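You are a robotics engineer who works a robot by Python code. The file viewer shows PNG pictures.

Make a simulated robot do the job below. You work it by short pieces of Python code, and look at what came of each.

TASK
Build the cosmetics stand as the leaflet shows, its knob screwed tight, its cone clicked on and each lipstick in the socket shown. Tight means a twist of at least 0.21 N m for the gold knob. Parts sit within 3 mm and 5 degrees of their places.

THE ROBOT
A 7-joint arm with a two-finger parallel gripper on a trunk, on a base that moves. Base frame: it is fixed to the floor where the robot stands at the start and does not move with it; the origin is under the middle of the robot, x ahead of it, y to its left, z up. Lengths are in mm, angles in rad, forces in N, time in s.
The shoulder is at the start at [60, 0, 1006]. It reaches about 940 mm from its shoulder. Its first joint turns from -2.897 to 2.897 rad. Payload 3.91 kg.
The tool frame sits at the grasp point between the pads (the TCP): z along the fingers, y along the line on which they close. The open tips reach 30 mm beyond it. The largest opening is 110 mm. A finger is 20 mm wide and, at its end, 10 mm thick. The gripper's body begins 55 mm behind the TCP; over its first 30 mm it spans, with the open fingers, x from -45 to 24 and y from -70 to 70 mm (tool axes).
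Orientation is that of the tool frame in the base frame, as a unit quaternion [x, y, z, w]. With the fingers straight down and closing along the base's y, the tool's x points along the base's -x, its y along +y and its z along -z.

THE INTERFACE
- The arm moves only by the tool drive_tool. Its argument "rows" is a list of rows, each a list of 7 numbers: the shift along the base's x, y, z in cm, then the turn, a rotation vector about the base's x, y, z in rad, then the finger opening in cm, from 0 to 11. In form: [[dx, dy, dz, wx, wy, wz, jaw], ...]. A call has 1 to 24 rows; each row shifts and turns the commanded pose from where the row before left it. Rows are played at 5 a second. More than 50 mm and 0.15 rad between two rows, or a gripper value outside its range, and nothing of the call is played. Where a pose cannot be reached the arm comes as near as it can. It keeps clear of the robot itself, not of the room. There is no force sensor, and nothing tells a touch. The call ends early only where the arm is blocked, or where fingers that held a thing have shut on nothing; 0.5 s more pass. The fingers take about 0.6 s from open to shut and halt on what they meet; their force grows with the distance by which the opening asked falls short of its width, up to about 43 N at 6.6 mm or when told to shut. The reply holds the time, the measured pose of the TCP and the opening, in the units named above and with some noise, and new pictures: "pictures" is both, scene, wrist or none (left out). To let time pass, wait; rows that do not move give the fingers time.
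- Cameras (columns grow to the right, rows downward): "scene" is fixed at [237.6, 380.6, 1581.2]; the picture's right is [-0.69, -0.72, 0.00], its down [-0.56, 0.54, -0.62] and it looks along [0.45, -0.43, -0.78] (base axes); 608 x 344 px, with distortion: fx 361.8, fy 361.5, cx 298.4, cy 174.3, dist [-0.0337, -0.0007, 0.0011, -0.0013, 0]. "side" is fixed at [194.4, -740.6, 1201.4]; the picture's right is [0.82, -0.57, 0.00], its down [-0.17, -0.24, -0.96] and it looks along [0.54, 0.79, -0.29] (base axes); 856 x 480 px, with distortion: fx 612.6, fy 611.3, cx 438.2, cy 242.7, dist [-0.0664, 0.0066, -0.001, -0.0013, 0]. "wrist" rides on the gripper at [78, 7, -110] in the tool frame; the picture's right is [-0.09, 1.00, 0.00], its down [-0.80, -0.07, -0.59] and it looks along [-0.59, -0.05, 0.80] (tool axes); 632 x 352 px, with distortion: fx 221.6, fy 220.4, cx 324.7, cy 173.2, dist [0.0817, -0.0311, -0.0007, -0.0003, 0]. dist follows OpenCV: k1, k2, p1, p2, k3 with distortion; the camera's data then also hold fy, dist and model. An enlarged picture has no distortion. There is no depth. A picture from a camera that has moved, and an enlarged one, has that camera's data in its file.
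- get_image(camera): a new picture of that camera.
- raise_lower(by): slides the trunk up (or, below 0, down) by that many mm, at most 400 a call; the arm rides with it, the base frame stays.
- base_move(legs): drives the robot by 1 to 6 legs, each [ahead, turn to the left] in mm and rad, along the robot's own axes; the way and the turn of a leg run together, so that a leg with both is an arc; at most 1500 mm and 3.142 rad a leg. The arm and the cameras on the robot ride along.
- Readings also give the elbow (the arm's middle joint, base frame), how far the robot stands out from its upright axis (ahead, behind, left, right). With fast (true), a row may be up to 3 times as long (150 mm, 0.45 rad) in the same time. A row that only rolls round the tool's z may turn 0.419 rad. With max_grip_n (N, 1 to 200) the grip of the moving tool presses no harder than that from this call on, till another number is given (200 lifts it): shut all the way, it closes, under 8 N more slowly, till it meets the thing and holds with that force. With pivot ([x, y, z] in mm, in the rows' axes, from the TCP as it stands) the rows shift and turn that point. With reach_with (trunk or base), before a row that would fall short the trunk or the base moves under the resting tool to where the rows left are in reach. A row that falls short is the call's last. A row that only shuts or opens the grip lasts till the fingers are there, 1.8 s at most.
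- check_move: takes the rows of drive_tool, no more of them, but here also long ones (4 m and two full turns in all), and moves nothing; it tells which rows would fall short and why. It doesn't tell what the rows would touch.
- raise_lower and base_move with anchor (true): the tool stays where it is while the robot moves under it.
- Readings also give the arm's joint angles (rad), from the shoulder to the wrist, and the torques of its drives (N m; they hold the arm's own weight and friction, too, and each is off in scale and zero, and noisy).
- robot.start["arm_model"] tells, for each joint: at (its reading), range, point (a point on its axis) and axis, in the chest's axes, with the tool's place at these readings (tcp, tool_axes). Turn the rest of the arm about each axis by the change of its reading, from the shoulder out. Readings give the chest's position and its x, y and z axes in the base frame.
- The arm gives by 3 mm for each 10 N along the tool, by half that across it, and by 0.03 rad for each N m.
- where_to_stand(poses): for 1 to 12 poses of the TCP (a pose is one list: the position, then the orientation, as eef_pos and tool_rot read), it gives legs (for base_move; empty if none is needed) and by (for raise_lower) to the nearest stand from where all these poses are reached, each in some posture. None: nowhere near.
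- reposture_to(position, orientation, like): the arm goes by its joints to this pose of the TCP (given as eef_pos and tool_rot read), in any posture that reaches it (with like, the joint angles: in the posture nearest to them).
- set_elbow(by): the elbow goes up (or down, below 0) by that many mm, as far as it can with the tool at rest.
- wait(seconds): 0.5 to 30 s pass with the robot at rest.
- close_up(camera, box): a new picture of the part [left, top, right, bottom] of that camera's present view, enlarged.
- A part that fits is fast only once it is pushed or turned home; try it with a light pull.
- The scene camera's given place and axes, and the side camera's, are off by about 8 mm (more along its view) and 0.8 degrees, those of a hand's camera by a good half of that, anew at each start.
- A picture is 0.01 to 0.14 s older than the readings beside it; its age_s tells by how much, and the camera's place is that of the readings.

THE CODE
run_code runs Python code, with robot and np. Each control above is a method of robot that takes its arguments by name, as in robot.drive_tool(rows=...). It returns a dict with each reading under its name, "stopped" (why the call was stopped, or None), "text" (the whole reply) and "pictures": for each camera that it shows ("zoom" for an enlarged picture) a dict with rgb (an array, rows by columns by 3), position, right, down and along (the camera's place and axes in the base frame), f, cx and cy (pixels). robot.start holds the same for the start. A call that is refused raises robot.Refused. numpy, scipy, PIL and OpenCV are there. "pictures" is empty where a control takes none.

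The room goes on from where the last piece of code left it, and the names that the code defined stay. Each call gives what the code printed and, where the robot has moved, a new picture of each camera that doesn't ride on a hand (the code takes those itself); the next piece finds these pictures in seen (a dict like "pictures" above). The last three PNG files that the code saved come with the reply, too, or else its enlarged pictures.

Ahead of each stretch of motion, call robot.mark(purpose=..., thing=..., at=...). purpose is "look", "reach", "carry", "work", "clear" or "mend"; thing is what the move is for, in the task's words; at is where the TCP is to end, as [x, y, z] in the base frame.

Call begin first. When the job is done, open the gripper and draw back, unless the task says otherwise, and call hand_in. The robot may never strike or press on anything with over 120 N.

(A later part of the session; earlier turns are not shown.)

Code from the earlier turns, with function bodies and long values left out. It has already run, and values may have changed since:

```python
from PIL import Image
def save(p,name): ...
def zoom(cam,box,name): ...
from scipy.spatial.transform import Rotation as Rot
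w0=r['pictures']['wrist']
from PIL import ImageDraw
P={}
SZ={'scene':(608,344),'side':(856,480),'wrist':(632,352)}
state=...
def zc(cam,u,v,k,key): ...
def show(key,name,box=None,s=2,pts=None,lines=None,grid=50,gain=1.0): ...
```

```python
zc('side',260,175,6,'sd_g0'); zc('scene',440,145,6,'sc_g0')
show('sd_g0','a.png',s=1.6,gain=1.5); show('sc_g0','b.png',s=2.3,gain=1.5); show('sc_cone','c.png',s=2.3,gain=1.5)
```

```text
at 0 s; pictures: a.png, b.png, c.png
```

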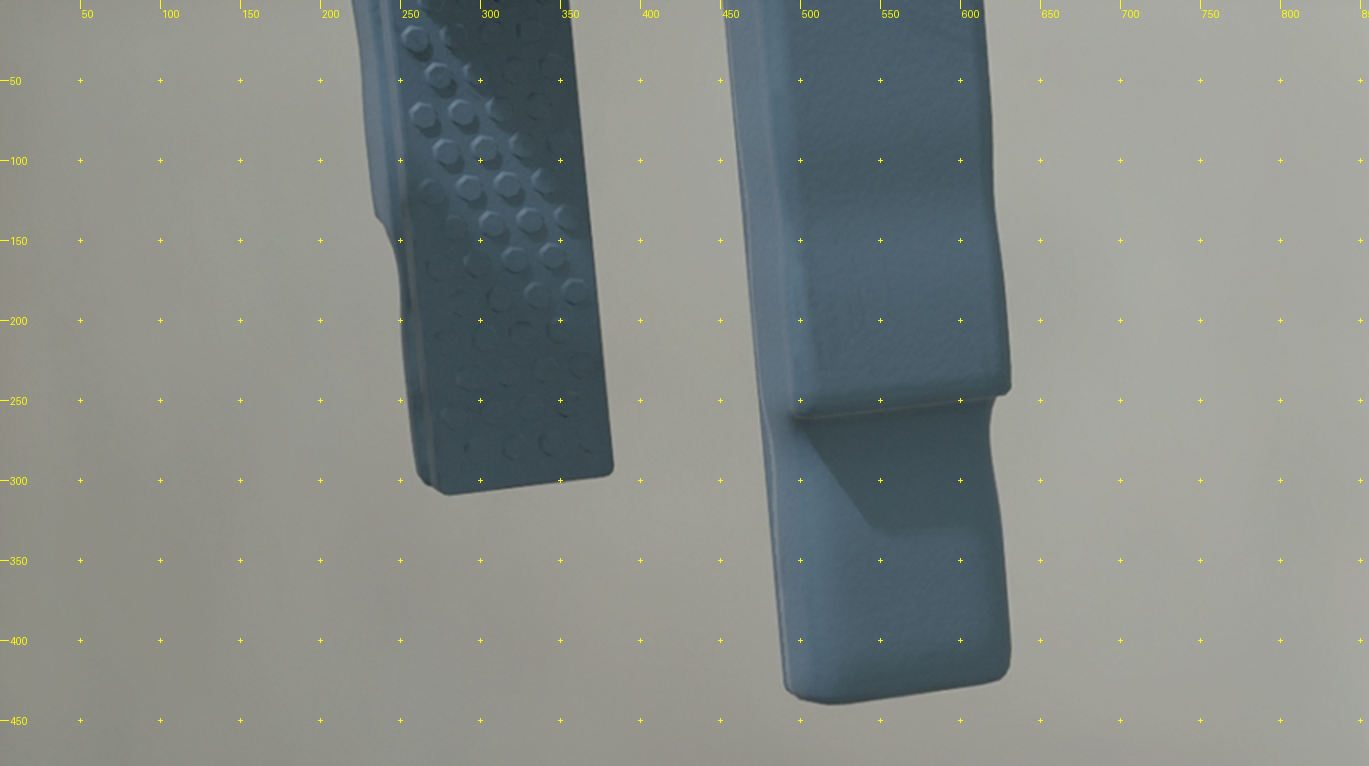

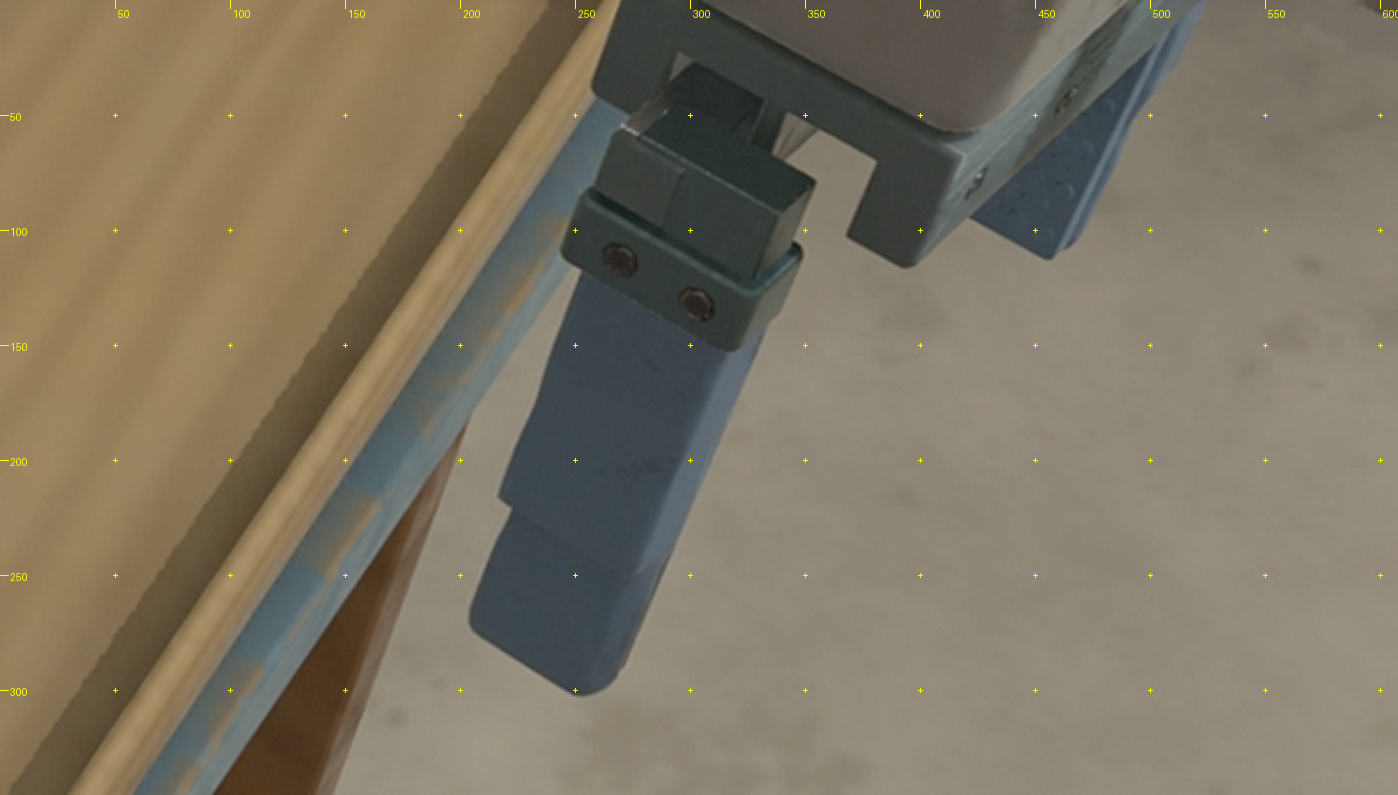

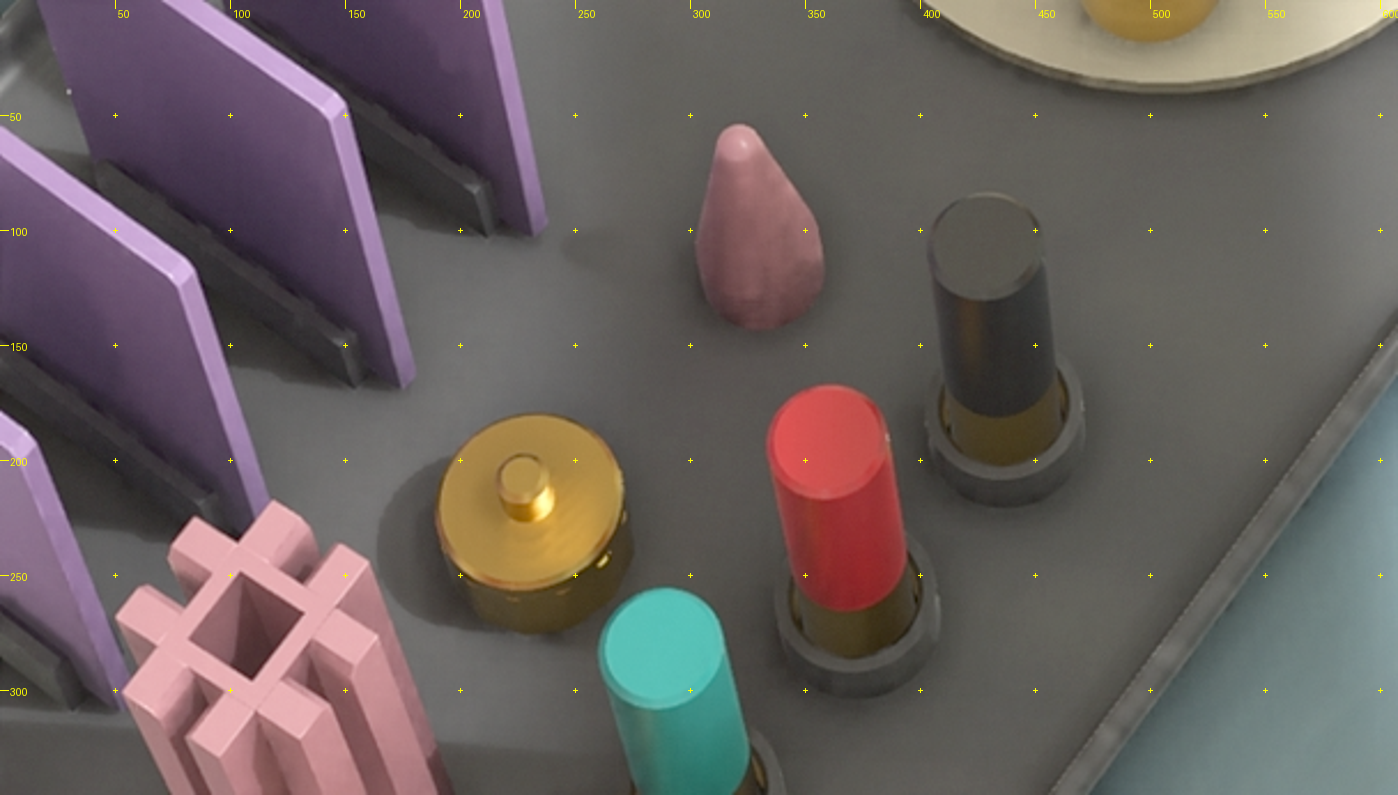

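```python
zc('wrist',555,135,5,'w0_lip'); zc('wrist',540,175,5,'w0_div'); zc('wrist',320,160,2,'w0_g')
show('w0_lip','a.png',s=2.2,gain=1.5); show('w0_div','b.png',s=2.2,gain=1.5); show('w0_g','c.png',s=2.2,gain=1.5)
for k in ['w0_lip','w0_div','w0_g']: print({a:b for a,b in P[k].items() if a!='rgb'})
```

```text
{'position': array([ 305.5, -137.9, 1207.9]), 'right': array([0.088, 0.996, 0.001]), 'down': array([ 0.801, -0.071,  0.594]), 'along': array([ 0.592, -0.052, -0.804]), 'f': 1146.5, 'cx': -824.4, 'cy': 365.9, 'age_s': 0.114, 'cam': 'wrist', 'tp': array([ 384.4, -144.9, 1096.4]), 'tq': array([0., 1., 0., 0.])}
{'position': array([ 305.5, -137.9, 1207.9]), 'right': array([0.088, 0.996, 0.001]), 'down': array([ 0.801, -0.071,  0.594]), 'along': array([ 0.592, -0.052, -0.804]), 'f': 1139.6, 'cx': -744.5, 'cy': 166.0, 'age_s': 0.114, 'cam': 'wrist', 'tp': array([ 384.4, -144.9, 1096.4]), 'tq': array([0., 1., 0., 0.])}
{'position': array([ 305.5, -137.9, 1207.9]), 'right': array([0.088, 0.996, 0.001]), 'down': array([ 0.801, -0.071,  0.594]), 'along': array([ 0.592, -0.052, -0.804]), 'f': 445.1, 'cx': 324.4, 'cy': 201.1, 'age_s': 0.114, 'cam': 'wrist', 'tp': array([ 384.4, -144.9, 1096.4]), 'tq': array([0., 1., 0., 0.])}
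at 0 s; pictures: a.png, b.png, c.png
```

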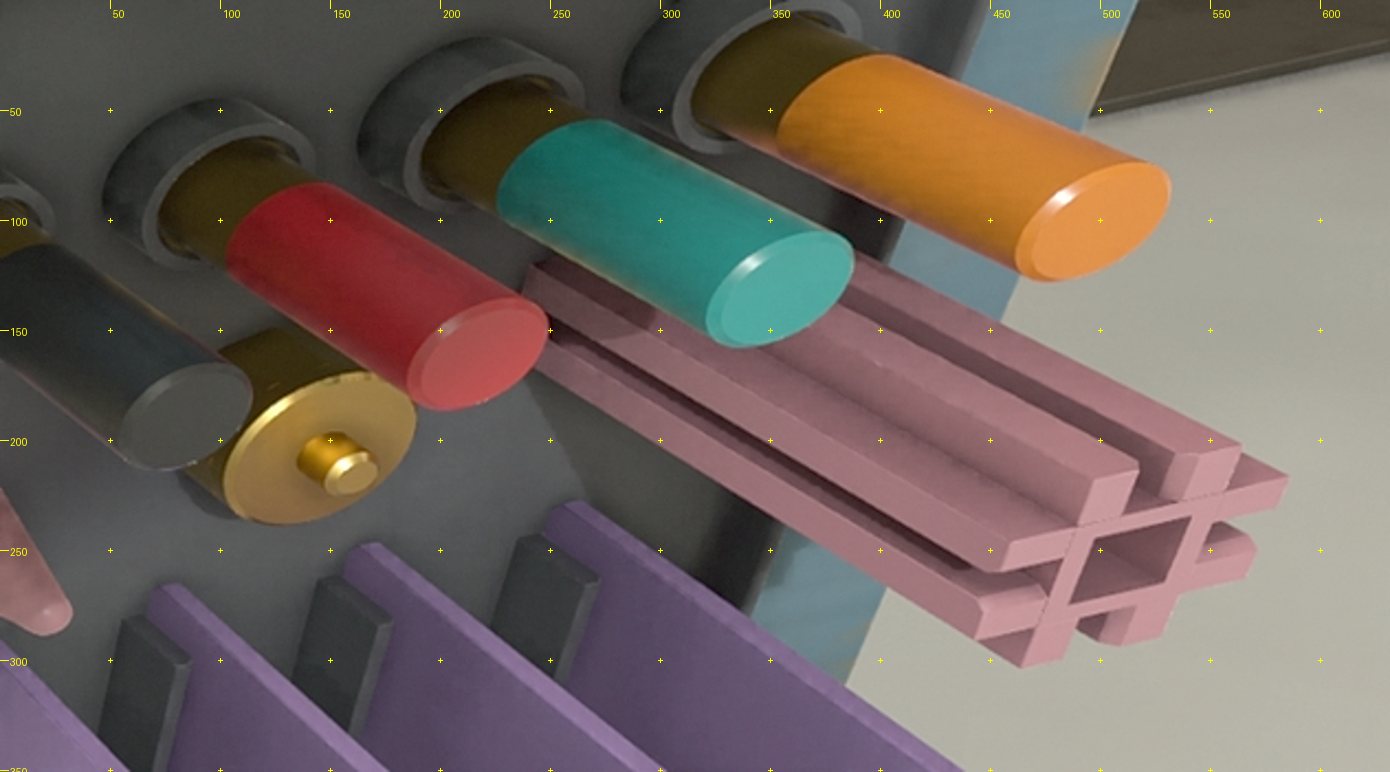

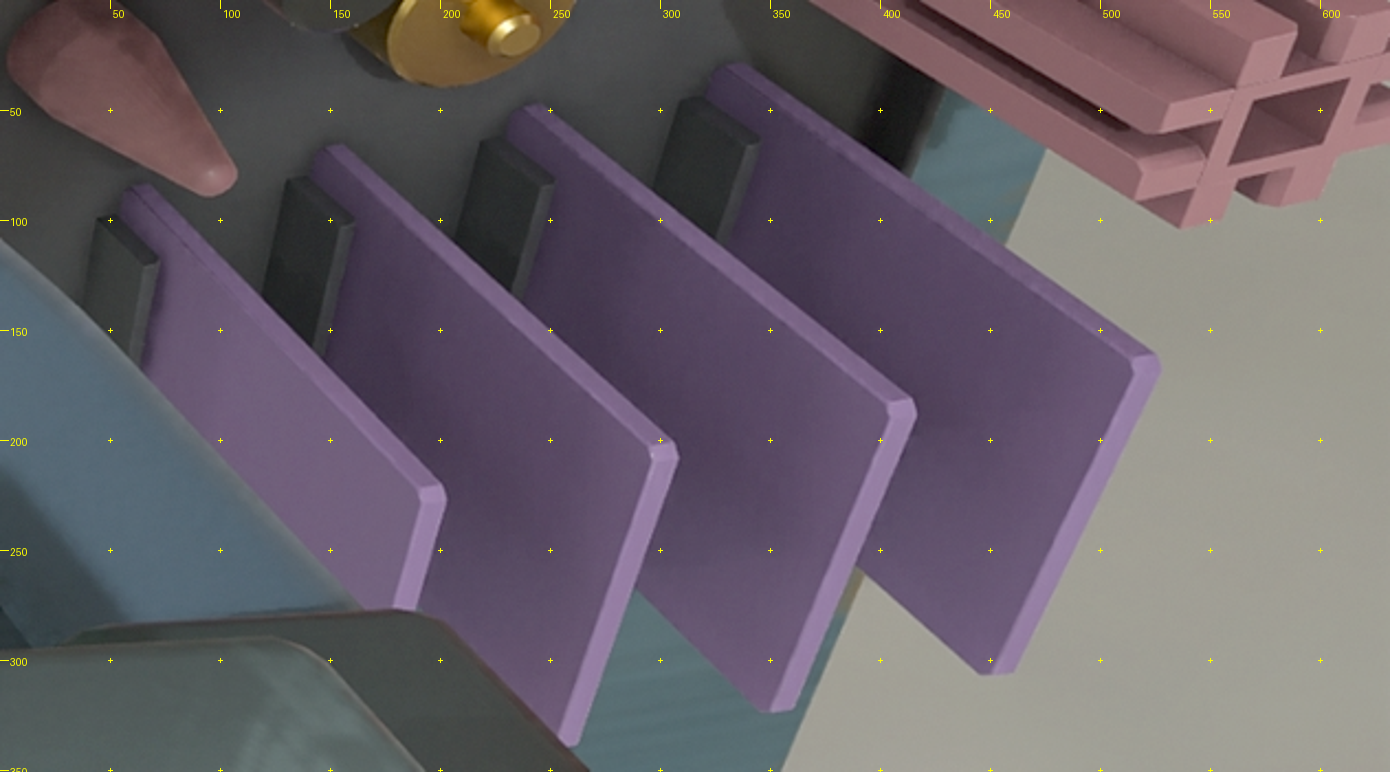

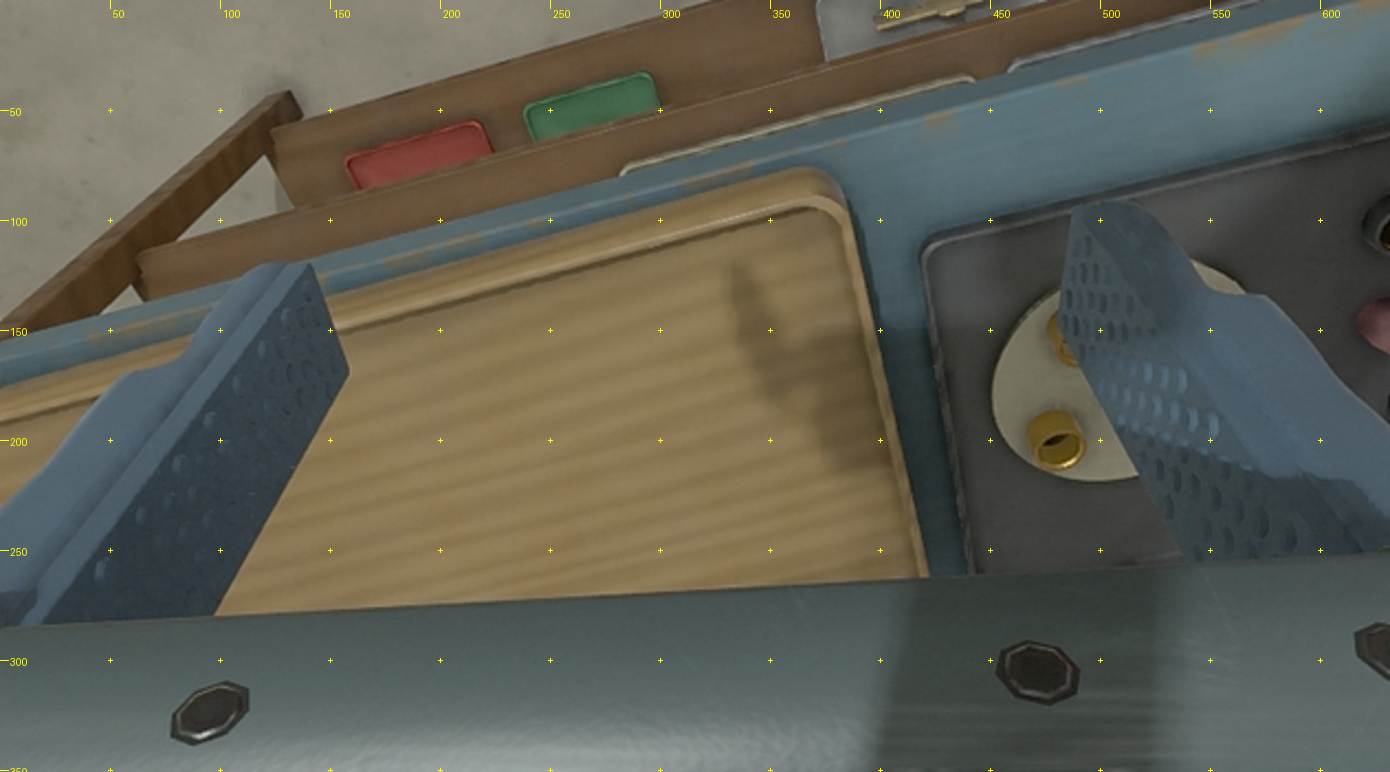

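```python
zc('side',250,105,6,'sd_g0b'); zc('scene',280,85,2.2,'sc_leaf'); zc('side',690,290,1.7,'sd_leaf')
show('sd_g0b','a.png',s=1.6,gain=1.6); show('sc_leaf','b.png',s=2.3,gain=1.2); show('sd_leaf','c.png',s=1.6,gain=1.2)
```

```text
at 0 s; pictures: a.png, b.png, c.png
```

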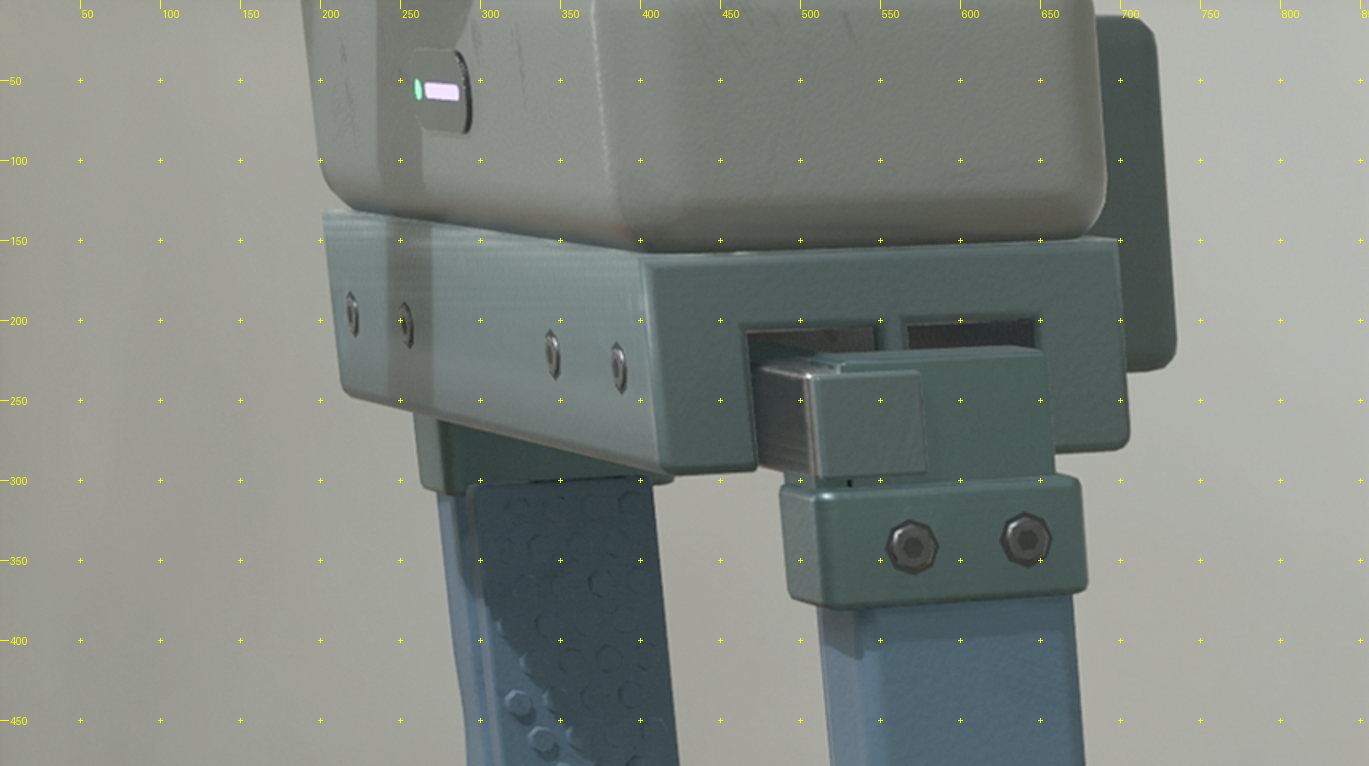

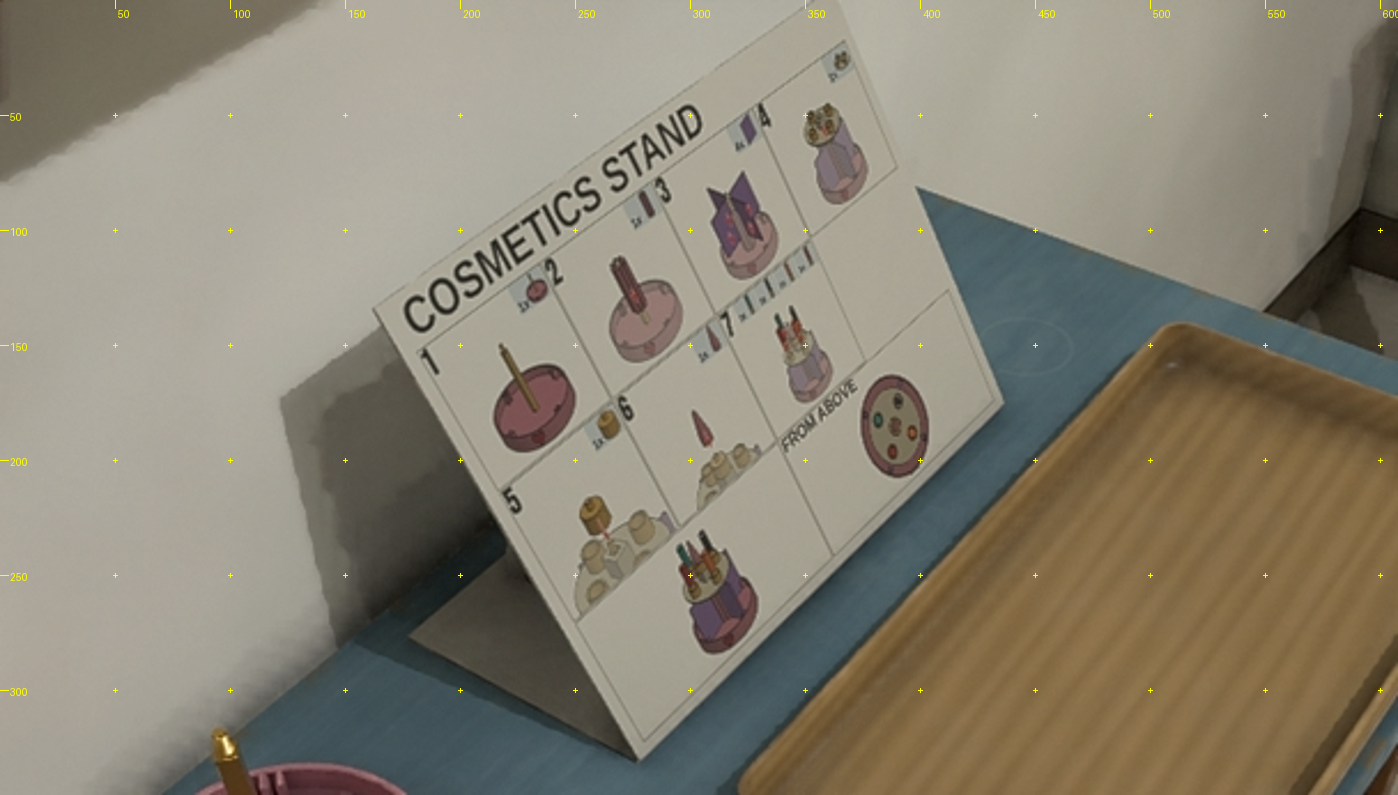

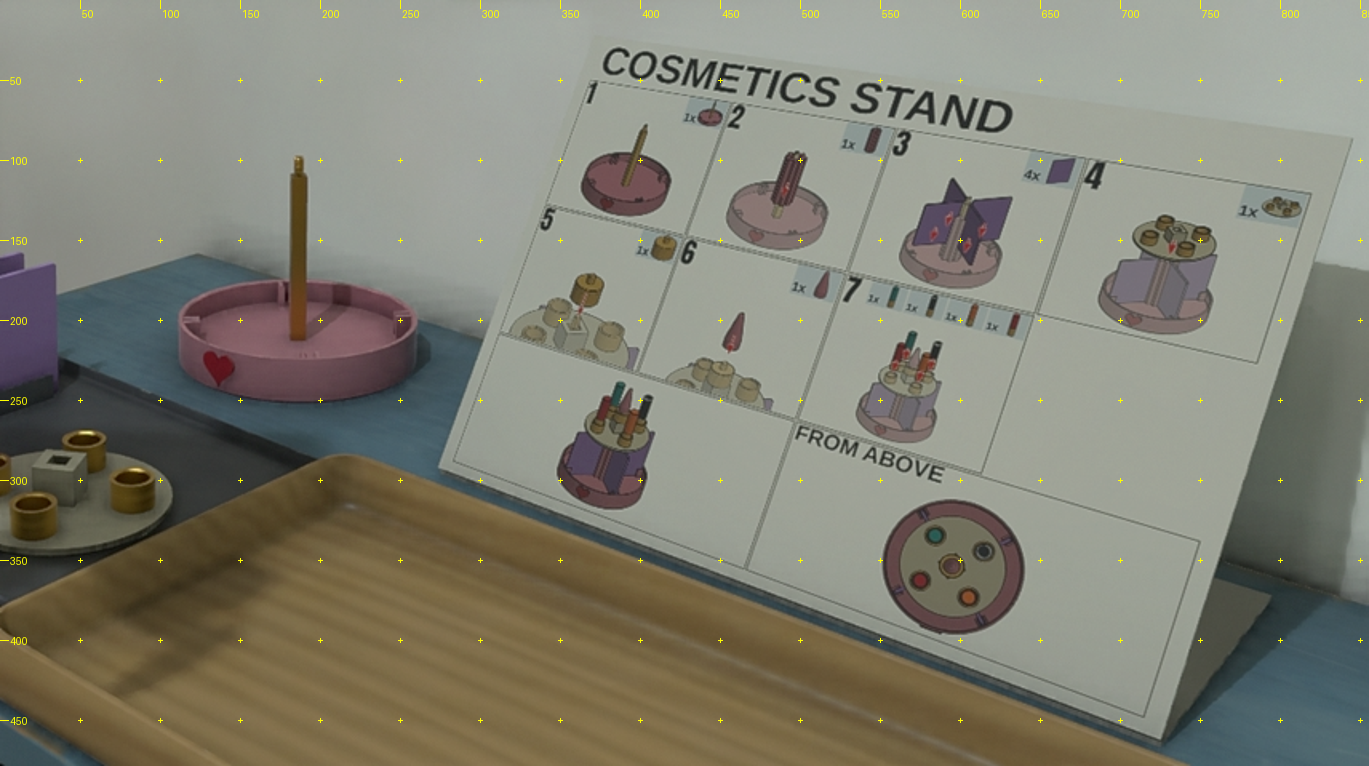

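```python
from scipy.optimize import least_squares
def camR(p): return np.array([p['right'],p['down'],p['along']]).T
def ortho(M):
    U,_,Vt=np.linalg.svd(M); return U@Vt
C0={c:(np.array(robot.start['pictures'][c]['position']),ortho(camR(robot.start['pictures'][c]))) for c in('scene','side')}
Rt0=Rot.from_quat([0,1,0,0]).as_matrix()
C0['wrist']=(np.array([78.,7,-110]),Rt0.T@ortho(camR(w0)))
CAL={c:np.zeros(6) for c in C0}
POSE={0:dict(p=np.array([384.4,-144.9,1096.9]),R=Rt0,w=110.,d=np.zeros(6))}
for k in P: P[k]['pose']=0
def toolpose(i,d=None):
    q=POSE[i]; d=q['d'] if d is None else d
    return q['p']+d[:3],Rot.from_rotvec(d[3:]).as_matrix()@q['R']
def campose(p,cal=None,d=None):
    c=p['cam']; a=(cal or CAL)[c]; t=C0[c][0]+a[:3]; R=Rot.from_rotvec(a[3:]).as_matrix()@C0[c][1]
    if c=='wrist':
        tp,tR=toolpose(p['pose'],d); t=tp+tR@t; R=tR@R
    return t,R
def proj(key,X,cp=None):
    p=P[key] if isinstance(key,str) else key
    t,R=cp if cp is not None else campose(p); Y=(np.asarray(X,float)-t)@R
    return np.stack([p['f']*Y[...,0]/Y[...,2]+p['cx'],p['f']*Y[...,1]/Y[...,2]+p['cy']],-1)
DS={'scene':2.3,'side':1.6,'wrist':2.2}
def px(key,u,v,s=None,o=(0,0)):
    s=s or DS[P[key]['cam']]; return np.array([(u+.5)/s-.5+o[0],(v+.5)/s-.5+o[1]])
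def ray(key,q):
    p=P[key]; t,R=campose(p); d=R@np.array([(q[0]-p['cx'])/p['f'],(q[1]-p['cy'])/p['f'],1]); return t,d/np.linalg.norm(d)
def onz(key,u,v,z,**k):
    t,d=ray(key,px(key,u,v,**k)); return t+d*(z-t[2])/d[2]
def tri(*obs):
    A=np.zeros((3,3));b=np.zeros(3);rs=[]
    for o in obs:
        t,d=ray(o[0],px(*o)); M=np.eye(3)-np.outer(d,d);A+=M;b+=M@t;rs.append((t,M))
    X=np.linalg.solve(A,b); return X,[round(float(np.linalg.norm(M@(X-t))),2) for t,M in rs]
OBS={}
def ob(name,*o):
    OBS.setdefault(name,[]).extend(o)
ob('post',('sd_post',682,86),('sc_base',571,64))
ob('heart_t',('sd_base',386,564),('sc_base',1004,617))
ob('orange',('sd_lip',346,115),('sc_lip',624,576),('w0_lip',1096,223))
ob('teal',('sd_lip',463,169),('sc_lip',799,358),('w0_lip',783,290))
ob('red',('sd_lip',585,226),('sc_lip',965,153),('w0_lip',480,355))
ob('black',('sd_lip',715,287),('sc_cone',986,245),('w0_lip',187,417))
ob('pin',('sd_lip',795,347),('sc_lip',661,188),('w0_lip',352,474))
ob('slA',('sc_lip',381,284),('sd_div',356,150),('w0_lip',1068,605))
ob('slB',('sc_lip',443,326),('sd_div',300,166),('w0_lip',1095,539))
ob('slC',('sc_lip',390,394),('sd_div',258,152),('w0_lip',1188,516))
ob('slD',('sc_lip',327,352),('sd_div',313,137),('w0_lip',1164,582))
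ob('hub+x',('sc_disc',639,224),('sd_disc',796,253)); ob('hub-y',('sc_disc',777,231),('sd_disc',746,316))
ob('hub-x',('sc_disc',771,347),('sd_disc',596,299)); ob('hub+y',('sc_disc',628,340),('sd_disc',650,237))
ob('so1',('sc_disc',722,97),('sd_disc',962,337)); ob('so2',('sc_disc',462,284),('sd_disc',787,200))
ob('so3',('sc_disc',946,310),('sd_disc',602,429)); ob('so4',('sc_disc',684,511),('sd_disc',440,283))
for i,(a,b,c) in enumerate(zip([(1051,244),(907,404),(755,571),(598,745)],[(859,224),(745,182),(635,142),(531,103)],[(432,494),(663,452),(901,408),(1145,364)])):
    ob('dn%d'%(i+1),('sc_div',*a),('sd_div',*b),('w0_div',*c))
for i,(a,b,c) in enumerate(zip([(729,31),(582,180),(429,335),(268,497)],[(1167,138),(1050,99),(939,61),(833,25)],[None,(566,744),(780,709),(1002,673)])):
    ob('df%d'%(i+1),('sc_div',*a),('sd_div',*b))
    if c: ob('df%d'%(i+1),('w0_div',*c))
for i,(a,b) in enumerate([((417,351),(590,80)),((845,40),(1311,193)),((898,167),(1257,362)),((949,290),(1200,541)),((993,400),(1144,716)),((643,741),(454,460))]):
    ob('lf%d'%i,('sc_leaf',*a),('sd_leaf',*b))
# tool points: (kind,sx,sy)
G0=np.array([10.,30., 24.,25.,50.,-65., 6.,13.,-50.]); GS=np.array([.4,.5, 2,10,10,10, 3,5,10]); G=G0.copy()
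def toolpt(kind,sx,sy,w,g):
    if kind=='tip': return np.array([sx*g[0],sy*w/2,g[1]])
    if kind=='si': return np.array([g[2],sy*g[3],g[5]])
    if kind=='so': return np.array([g[2],sy*g[4],g[5]])
    if kind=='fs': return np.array([sx*g[6],sy*(w/2+g[7]),g[8]])
TOBS=[(('tip',1,1),('sd_g0',443,497),2),(('tip',-1,1),('sd_g0',615,475),2),(('tip',1,-1),('w0_g',311,261),1),(('tip',-1,-1),('w0_g',351,372),1),(('tip',1,1),('w0_g',1073,206),1),(('tip',-1,1),('w0_g',1057,323),1),
(('tip',1,-1),('sc_g0',1052,262),1.5),(('so',1,1),('sd_g0b',352,314),1),(('si',1,1),('sd_g0b',407,325),1),(('si',1,-1),('sd_g0b',552,355),1),(('so',1,-1),('sd_g0b',619,367),1),
(('so',1,1),('sc_g0',976,184),1),(('si',1,1),('sc_g0',1067,99),1),(('si',1,1),('w0_g',1038,672),1.5),(('si',1,-1),('w0_g',210,713),1.5),
(('fs',1,-1),('sd_g0b',912,547),1),(('fs',-1,-1),('sd_g0b',1026,540),1),(('fs',1,1),('sc_g0',697,303),1),(('fs',-1,1),('sc_g0',619,260),1)]
LEVEL=[['orange','teal','red','black'],['slA','slB','slC','slD'],['hub+x','hub-y','hub-x','hub+y'],['so1','so2','so3','so4'],['dn1','dn2','dn3','dn4'],['df1','df2','df3','df4'],['lf0','lf1'],['lf4','lf5']]
X={}
def BA(verbose=True,ps=(.6,.003)):
    global G
    names=list(OBS); cams=list(C0); poses=sorted({P[o[0]]['pose'] for n in names for o in OBS[n] if P[o[0]]['cam']=='wrist'}|{P[o[0]]['pose'] for _,o,_ in TOBS})
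    x0=np.concatenate([CAL[c] for c in cams]+[G]+[POSE[i]['d'] for i in poses]+[X[n] if n in X else tri(*OBS[n])[0] for n in names])
    def un(x):
        cal={c:x[6*i:6*i+6] for i,c in enumerate(cams)}; g=x[18:27]; D={j:x[27+6*i:33+6*i] for i,j in enumerate(poses)}; o=27+6*len(poses)
        return cal,g,D,{n:x[o+3*i:o+3*i+3] for i,n in enumerate(names)}
    def res(x,rep=False):
        cal,g,D,Xs=un(x); r=[]; cache={}
        def cp(k):
            p=P[k]; kk=(p['cam'],p['pose'] if p['cam']=='wrist' else 0)
            if kk not in cache: cache[kk]=campose(p,cal,D.get(p['pose']))
            return cache[kk]
        for n in names:
            for o in OBS[n]:
                e=proj(o[0],Xs[n],cp(o[0]))-px(*o); r.append(e/.8)
                if rep and np.abs(e).max()>1.5: print(n,o[0],e)
        TP={i:toolpose(i,D[i]) for i in poses}
        for k,o,s in TOBS:
            i=P[o[0]]['pose']; tp,tR=TP[i]; e=proj(o[0],tp+tR@toolpt(*k,POSE[i]['w'],g),cp(o[0]))-px(*o); r.append(e/s)
            if rep and np.abs(e).max()>1.5: print(k,o[0],e)
        for L in LEVEL:
            z=np.array([Xs[n][2] for n in L]); r.append((z-z.mean())/.1)
        for c in cams: r.append(cal[c]/(np.array([6,6,6,.01,.01,.01])*(.6 if c=='wrist' else 1)))
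        for i in poses: r.append(D[i]/np.array([ps[0]]*3+[ps[1]]*3))
        r.append((g-G0)/GS)
        return np.concatenate(r)
    s=least_squares(res,x0,loss='soft_l1',f_scale=2,x_scale='jac')
    cal,G,D,Xs=un(s.x); CAL.update(cal); X.update(Xs)
    for i in poses: POSE[i]['d']=D[i]
    if verbose:
        res(s.x,True); sd=un(np.sqrt(np.diag(np.linalg.inv(s.jac.T@s.jac))))
        print('cost',s.cost,len(s.fun)-len(s.x)); print(CAL); print(G); print(D)
        if verbose>1:
            for n in names: print(n,X[n].round(1),sd[3][n].round(1))
BA(2)
```

```text
('tip', 1, -1) sc_g0 [-2.346 -0.132]
cost 39.088724453922474 131
{'scene': array([-4.003,  1.082, -8.696,  0.007, -0.015,  0.002]), 'side': array([ 3.781,  8.676, -0.83 , -0.   ,  0.006,  0.003]), 'wrist': array([-8.628,  2.915,  8.946,  0.007, -0.006, -0.007])}
[  9.687  29.825  23.046  24.908  45.885 -63.296   5.434  15.808 -47.85 ]
{0: array([ 0.002, -0.081,  0.079, -0.001,  0.001, -0.001])}
post [873.9 172.6 921.7] [2.8 2.2 1.9]
heart_t [786.8 149.7 769.6] [2.5 2.1 2.2]
orange [506.2 283.2 841.1] [1.8 2.2 1.6]
teal [513.9 242.5 841.1] [1.7 2.  1.6]
red [521.5 201.9 841.1] [1.6 1.8 1.6]
black [529.1 161.1 841.1] [1.6 1.7 1.6]
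pin [569.8 231.6 797.2] [1.9 2.  1.8]
slA [557.3 285.4 867.1] [1.9 2.2 1.6]
slB [545.4 282.6 867. ] [1.8 2.2 1.6]
slC [542.2 294.4 867. ] [1.8 2.2 1.6]
slD [554.  297.6 867.1] [1.9 2.3 1.6]
hub+x [623.3  48.3 798.2] [1.8 1.5 1.8]
hub-y [604.3  31.1 798.2] [1.7 1.4 1.8]
hub-x [586.9  50.  798.2] [1.6 1.4 1.8]
hub+y [606.1  67.4 798.2] [1.7 1.5 1.8]
so1 [635.5  15.  792.4] [1.8 1.4 1.8]
so2 [638.9  79.1 792.4] [1.9 1.6 1.8]
so3 [571.6  18.7 792.4] [1.5 1.3 1.8]
so4 [574.8  82.7 792.4] [1.6 1.5 1.8]
dn1 [617.  192.4 866.1] [1.8 1.9 1.6]
dn2 [610.4 227.2 866.1] [1.9 2.  1.6]
dn3 [603.8 262.1 866. ] [1.9 2.2 1.6]
dn4 [597.2 296.8 866.1] [2.  2.3 1.6]
df1 [687.3 205.7 866.5] [2.1 2.  1.7]
df2 [680.5 240.8 866.5] [2.1 2.1 1.7]
df3 [674.  275.5 866.5] [2.2 2.3 1.7]
df4 [667.5 310.4 866.6] [2.2 2.4 1.7]
lf0 [ 956.9  -26.7 1000.7] [3.  2.1 1.9]
lf1 [1029.3 -417.1 1000.7] [3.4 2.6 1.9]
lf2 [ 986.9 -425.1  927.4] [3.4 2.5 2.1]
lf3 [ 943.4 -433.4  850.9] [3.3 2.4 2.2]
lf4 [ 902.7 -440.8  776.9] [3.2 2.3 2.3]
lf5 [830.3 -50.7 776.9] [2.7 1.9 2.3]
at 0 s; pictures: none, as the robot has not moved
```

```python
zc('scene',150,86,2,'sc_wall'); zc('scene',304,172,1,'sc_all'); zc('side',428,240,1,'sd_all')
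show('sc_wall','a.png',s=2.3,gain=1.3); show('sc_all','b.png',s=2.3,gain=1.4); show('sd_all','c.png',s=1.6,gain=1.4)
```

```text
at 0 s; pictures: a.png, b.png, c.png
```

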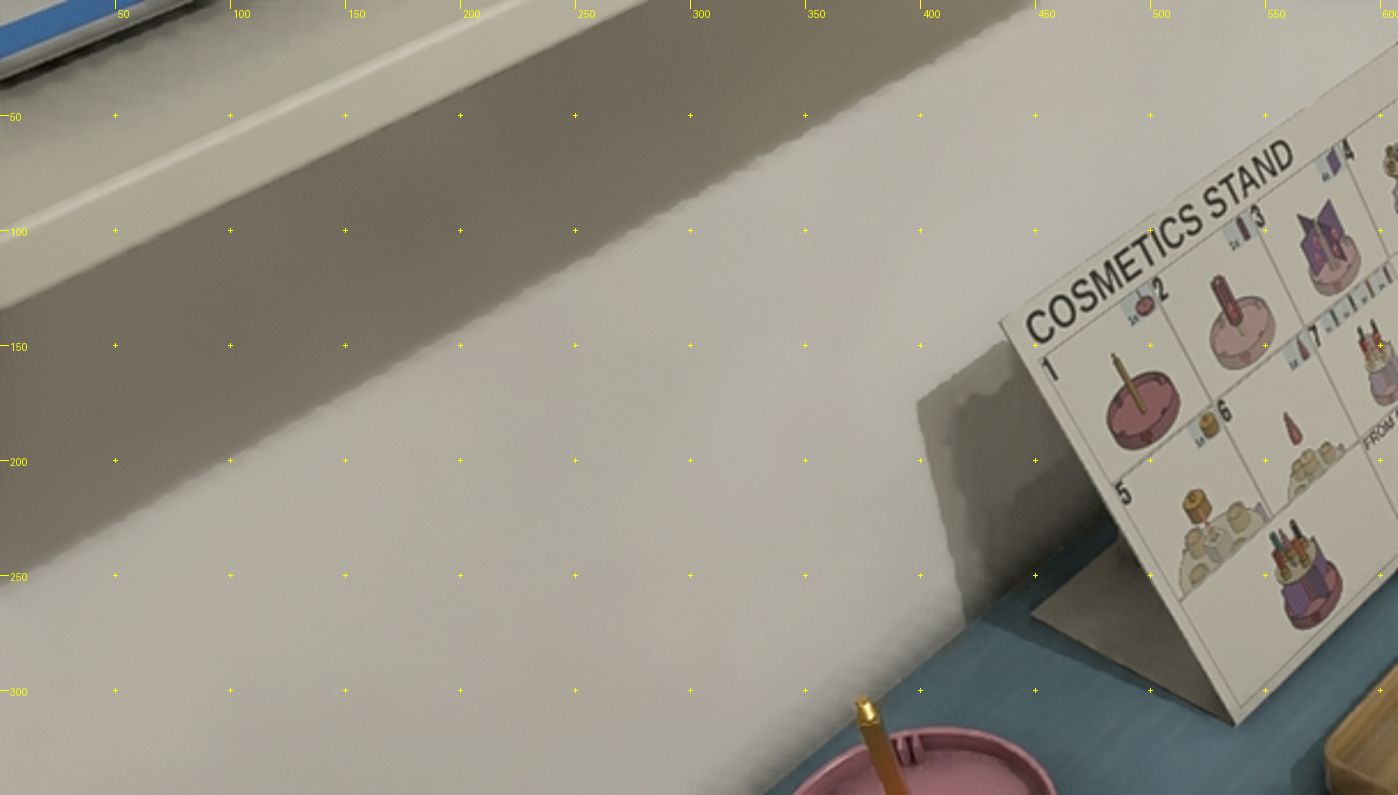

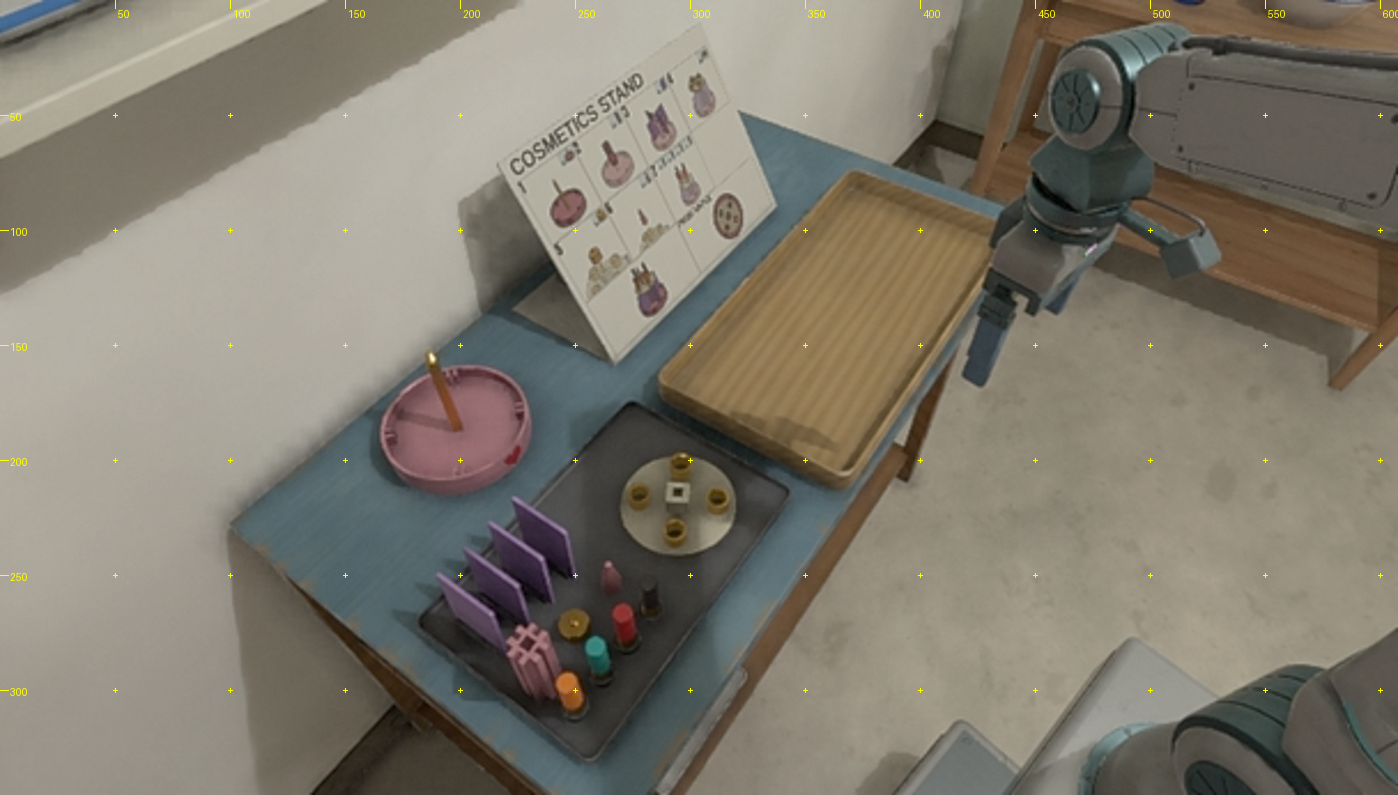

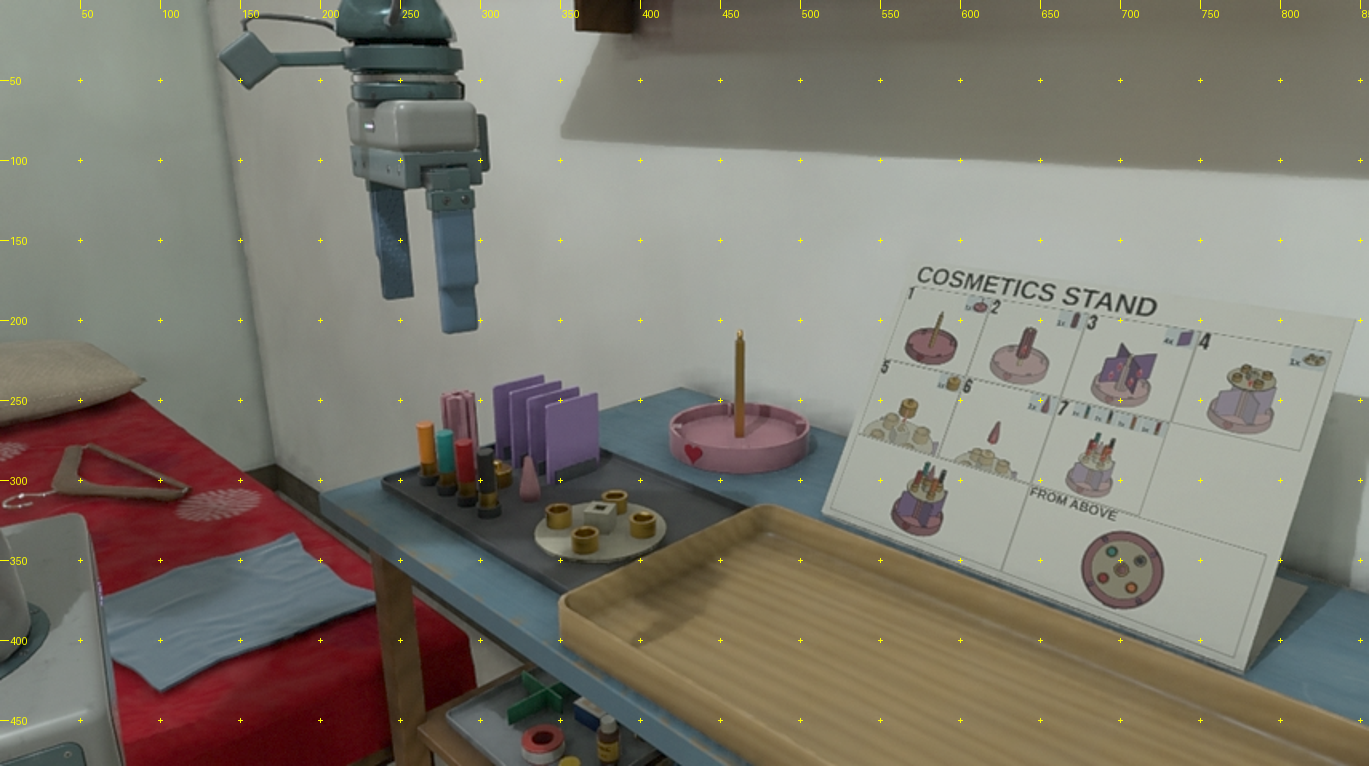

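```python
th=np.arctan2(*( (X['df1']+X['df2']+X['df3']+X['df4']-X['dn1']-X['dn2']-X['dn3']-X['dn4'])[[1,0]])); print('tray yaw',np.degrees(th))
nn=np.array([np.cos(th),np.sin(th),0]); tt=np.array([-np.sin(th),np.cos(th),0])
T=lambda x:np.array([x@nn,x@tt,x[2]]).round(1)
c,e=tri(('sd_base',313,75),('sc_all',230,524)); print('table corner',c,e,T(c)); zt=c[2]
print('back edge',T(onz('sc_base',0,570,zt)),T(onz('sc_base',680,0,zt)),T(onz('sd_all',1369,594,zt)))
print('front edge',T(onz('sd_all',322,494,zt)),T(onz('sd_all',720,750,zt)),T(onz('sc_all',720,670,zt)))
print('post',T(X['post']))
Ls=[]
for n,q in zip(['df1','df2','df3'],[(421,256),(274,404),(115,558)]):
    s=onz('sc_div',*q,zt); d=(X[n]-s); d/=np.linalg.norm(d); Ls.append((s,d)); print('light',d)
lc,e=tri(('sc_wall',1001,321),('sd_leaf',590,33)); print('leaflet corner',lc,e,T(lc))
def onplane(key,u,v,n,c):
    t,d=ray(key,px(key,u,v)); return t+d*(c-t@n)/(d@n)
for wn in (1010,1025,1040):
    s=onplane('sc_wall',918,403,nn,wn); d=lc-s; print(wn,'light from leaflet',d/np.linalg.norm(d))
    print('  shadow edge',T(onplane('sc_wall',0,597,nn,wn)),T(onplane('sc_wall',1035,0,nn,wn)),T(onplane('sd_all',561,138,nn,wn)),T(onplane('sd_all',1369,178,nn,wn)),'bracket',T(onplane('sd_all',633,33,nn,wn)),T(onplane('sd_all',575,31,nn,wn-60)))
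for sn in (700,750,800,850,900):
    print(sn,'shelf lower edge',T(onplane('sc_wall',0,308,nn,sn)),T(onplane('sc_wall',650,0,nn,sn)),'top',T(onplane('sc_wall',0,240,nn,sn)),'side top limit',T(onplane('sd_all',575,0,nn,sn)),T(onplane('sd_all',450,0,nn,sn)))
print('camera body',tri(('sd_all',248,60),('sc_all',1192,252)))
print('wrist axis cap', onplane('sc_all',1074,102,np.array([0,0,1.]),1302.4))
print('wrist top', onplane('sc_all',1110,32,np.array([0.72,-0.69,0]),np.array([0.72,-0.69])@[385,-146]))
print('base corner',onz('sc_all',960,722,300),onz('sc_all',1132,638,800),tri(('sc_all',1132,640),('sd_all',86,516)))
```

```text
tray yaw 10.851081986068564
table corner [958.239 439.138 764.279] [0.96, 0.96] [1023.8  250.9  764.3]
back edge [1023.3  130.6  764.3] [1025.2 -108.2  764.3] [1021.5 -653.6  764.3]
front edge [449.9 252.4 764.3] [ 452.9 -379.   764.3] [457.1  67.7 764.3]
post [890.8   5.  921.7]
light [-0.508 -0.352  0.786]
light [-0.503 -0.366  0.783]
light [-0.5   -0.386  0.775]
leaflet corner [ 967.953  -13.985 1027.936] [0.03, 0.03] [ 948.  -196.  1027.9]
1010 light from leaflet [-0.586 -0.404  0.702]
  shadow edge [1010.   269.5 1142.9] [1010.  -322.6 1146.4] [1010.   511.9 1135.8] [1010.  -591.1 1132.8] bracket [1010.   328.6 1287.5] [ 950.   386.8 1290.5]
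1025 light from leaflet [-0.647 -0.275  0.711]
  shadow edge [1025.   268.2 1133.8] [1025.  -336.5 1137.4] [1025.   531.9 1134.8] [1025.  -588.5 1131.7] bracket [1025.   345.7 1288.9] [ 965.  406. 1292.]
1040 light from leaflet [-0.683 -0.178  0.709]
  shadow edge [1040.   266.9 1124.7] [1040.  -350.3 1128.4] [1040.   551.8 1133.8] [1040.  -585.9 1130.7] bracket [1040.   362.8 1290.2] [ 980.   425.2 1293.5]
700 shelf lower edge [ 700.   260.6 1384. ] [ 700.    95.2 1383.1] top [ 700.   252.9 1395.5] side top limit [ 700.    64.8 1295.1] [ 700.   305.6 1311.3]
750 shelf lower edge [ 750.   251.8 1360.3] [ 750.    65.6 1359.3] top [ 750.   243.1 1373.3] side top limit [ 750.   128.6 1302.4] [ 750.   388.2 1319.9]
800 shelf lower edge [ 800.   243.  1336.7] [ 800.    36.  1335.6] top [ 800.   233.3 1351.1] side top limit [ 800.   192.4 1309.8] [ 800.   470.7 1328.5]
850 shelf lower edge [ 850.   234.2 1313. ] [ 850.     6.5 1311.8] top [ 850.   223.5 1328.9] side top limit [ 850.   256.2 1317.1] [ 850.   553.2 1337.1]
900 shelf lower edge [ 900.   225.4 1289.4] [ 900.   -23.1 1288. ] top [ 900.   213.7 1306.7] side top limit [ 900.   320.  1324.5] [ 900.   635.8 1345.7]
camera body (array([ 300.339, -138.451, 1220.8  ]), [0.59, 0.59])
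wrist axis cap [ 397.943 -103.783 1302.4  ]
wrist top [ 401.622 -128.655 1335.879]
base corner [ 238.434 -185.515  300.   ] [ 164.473 -153.626  800.   ] (array([178.118, -52.701, 943.228]), [1.63, 1.63])
at 0 s; pictures: none, as the robot has not moved
```

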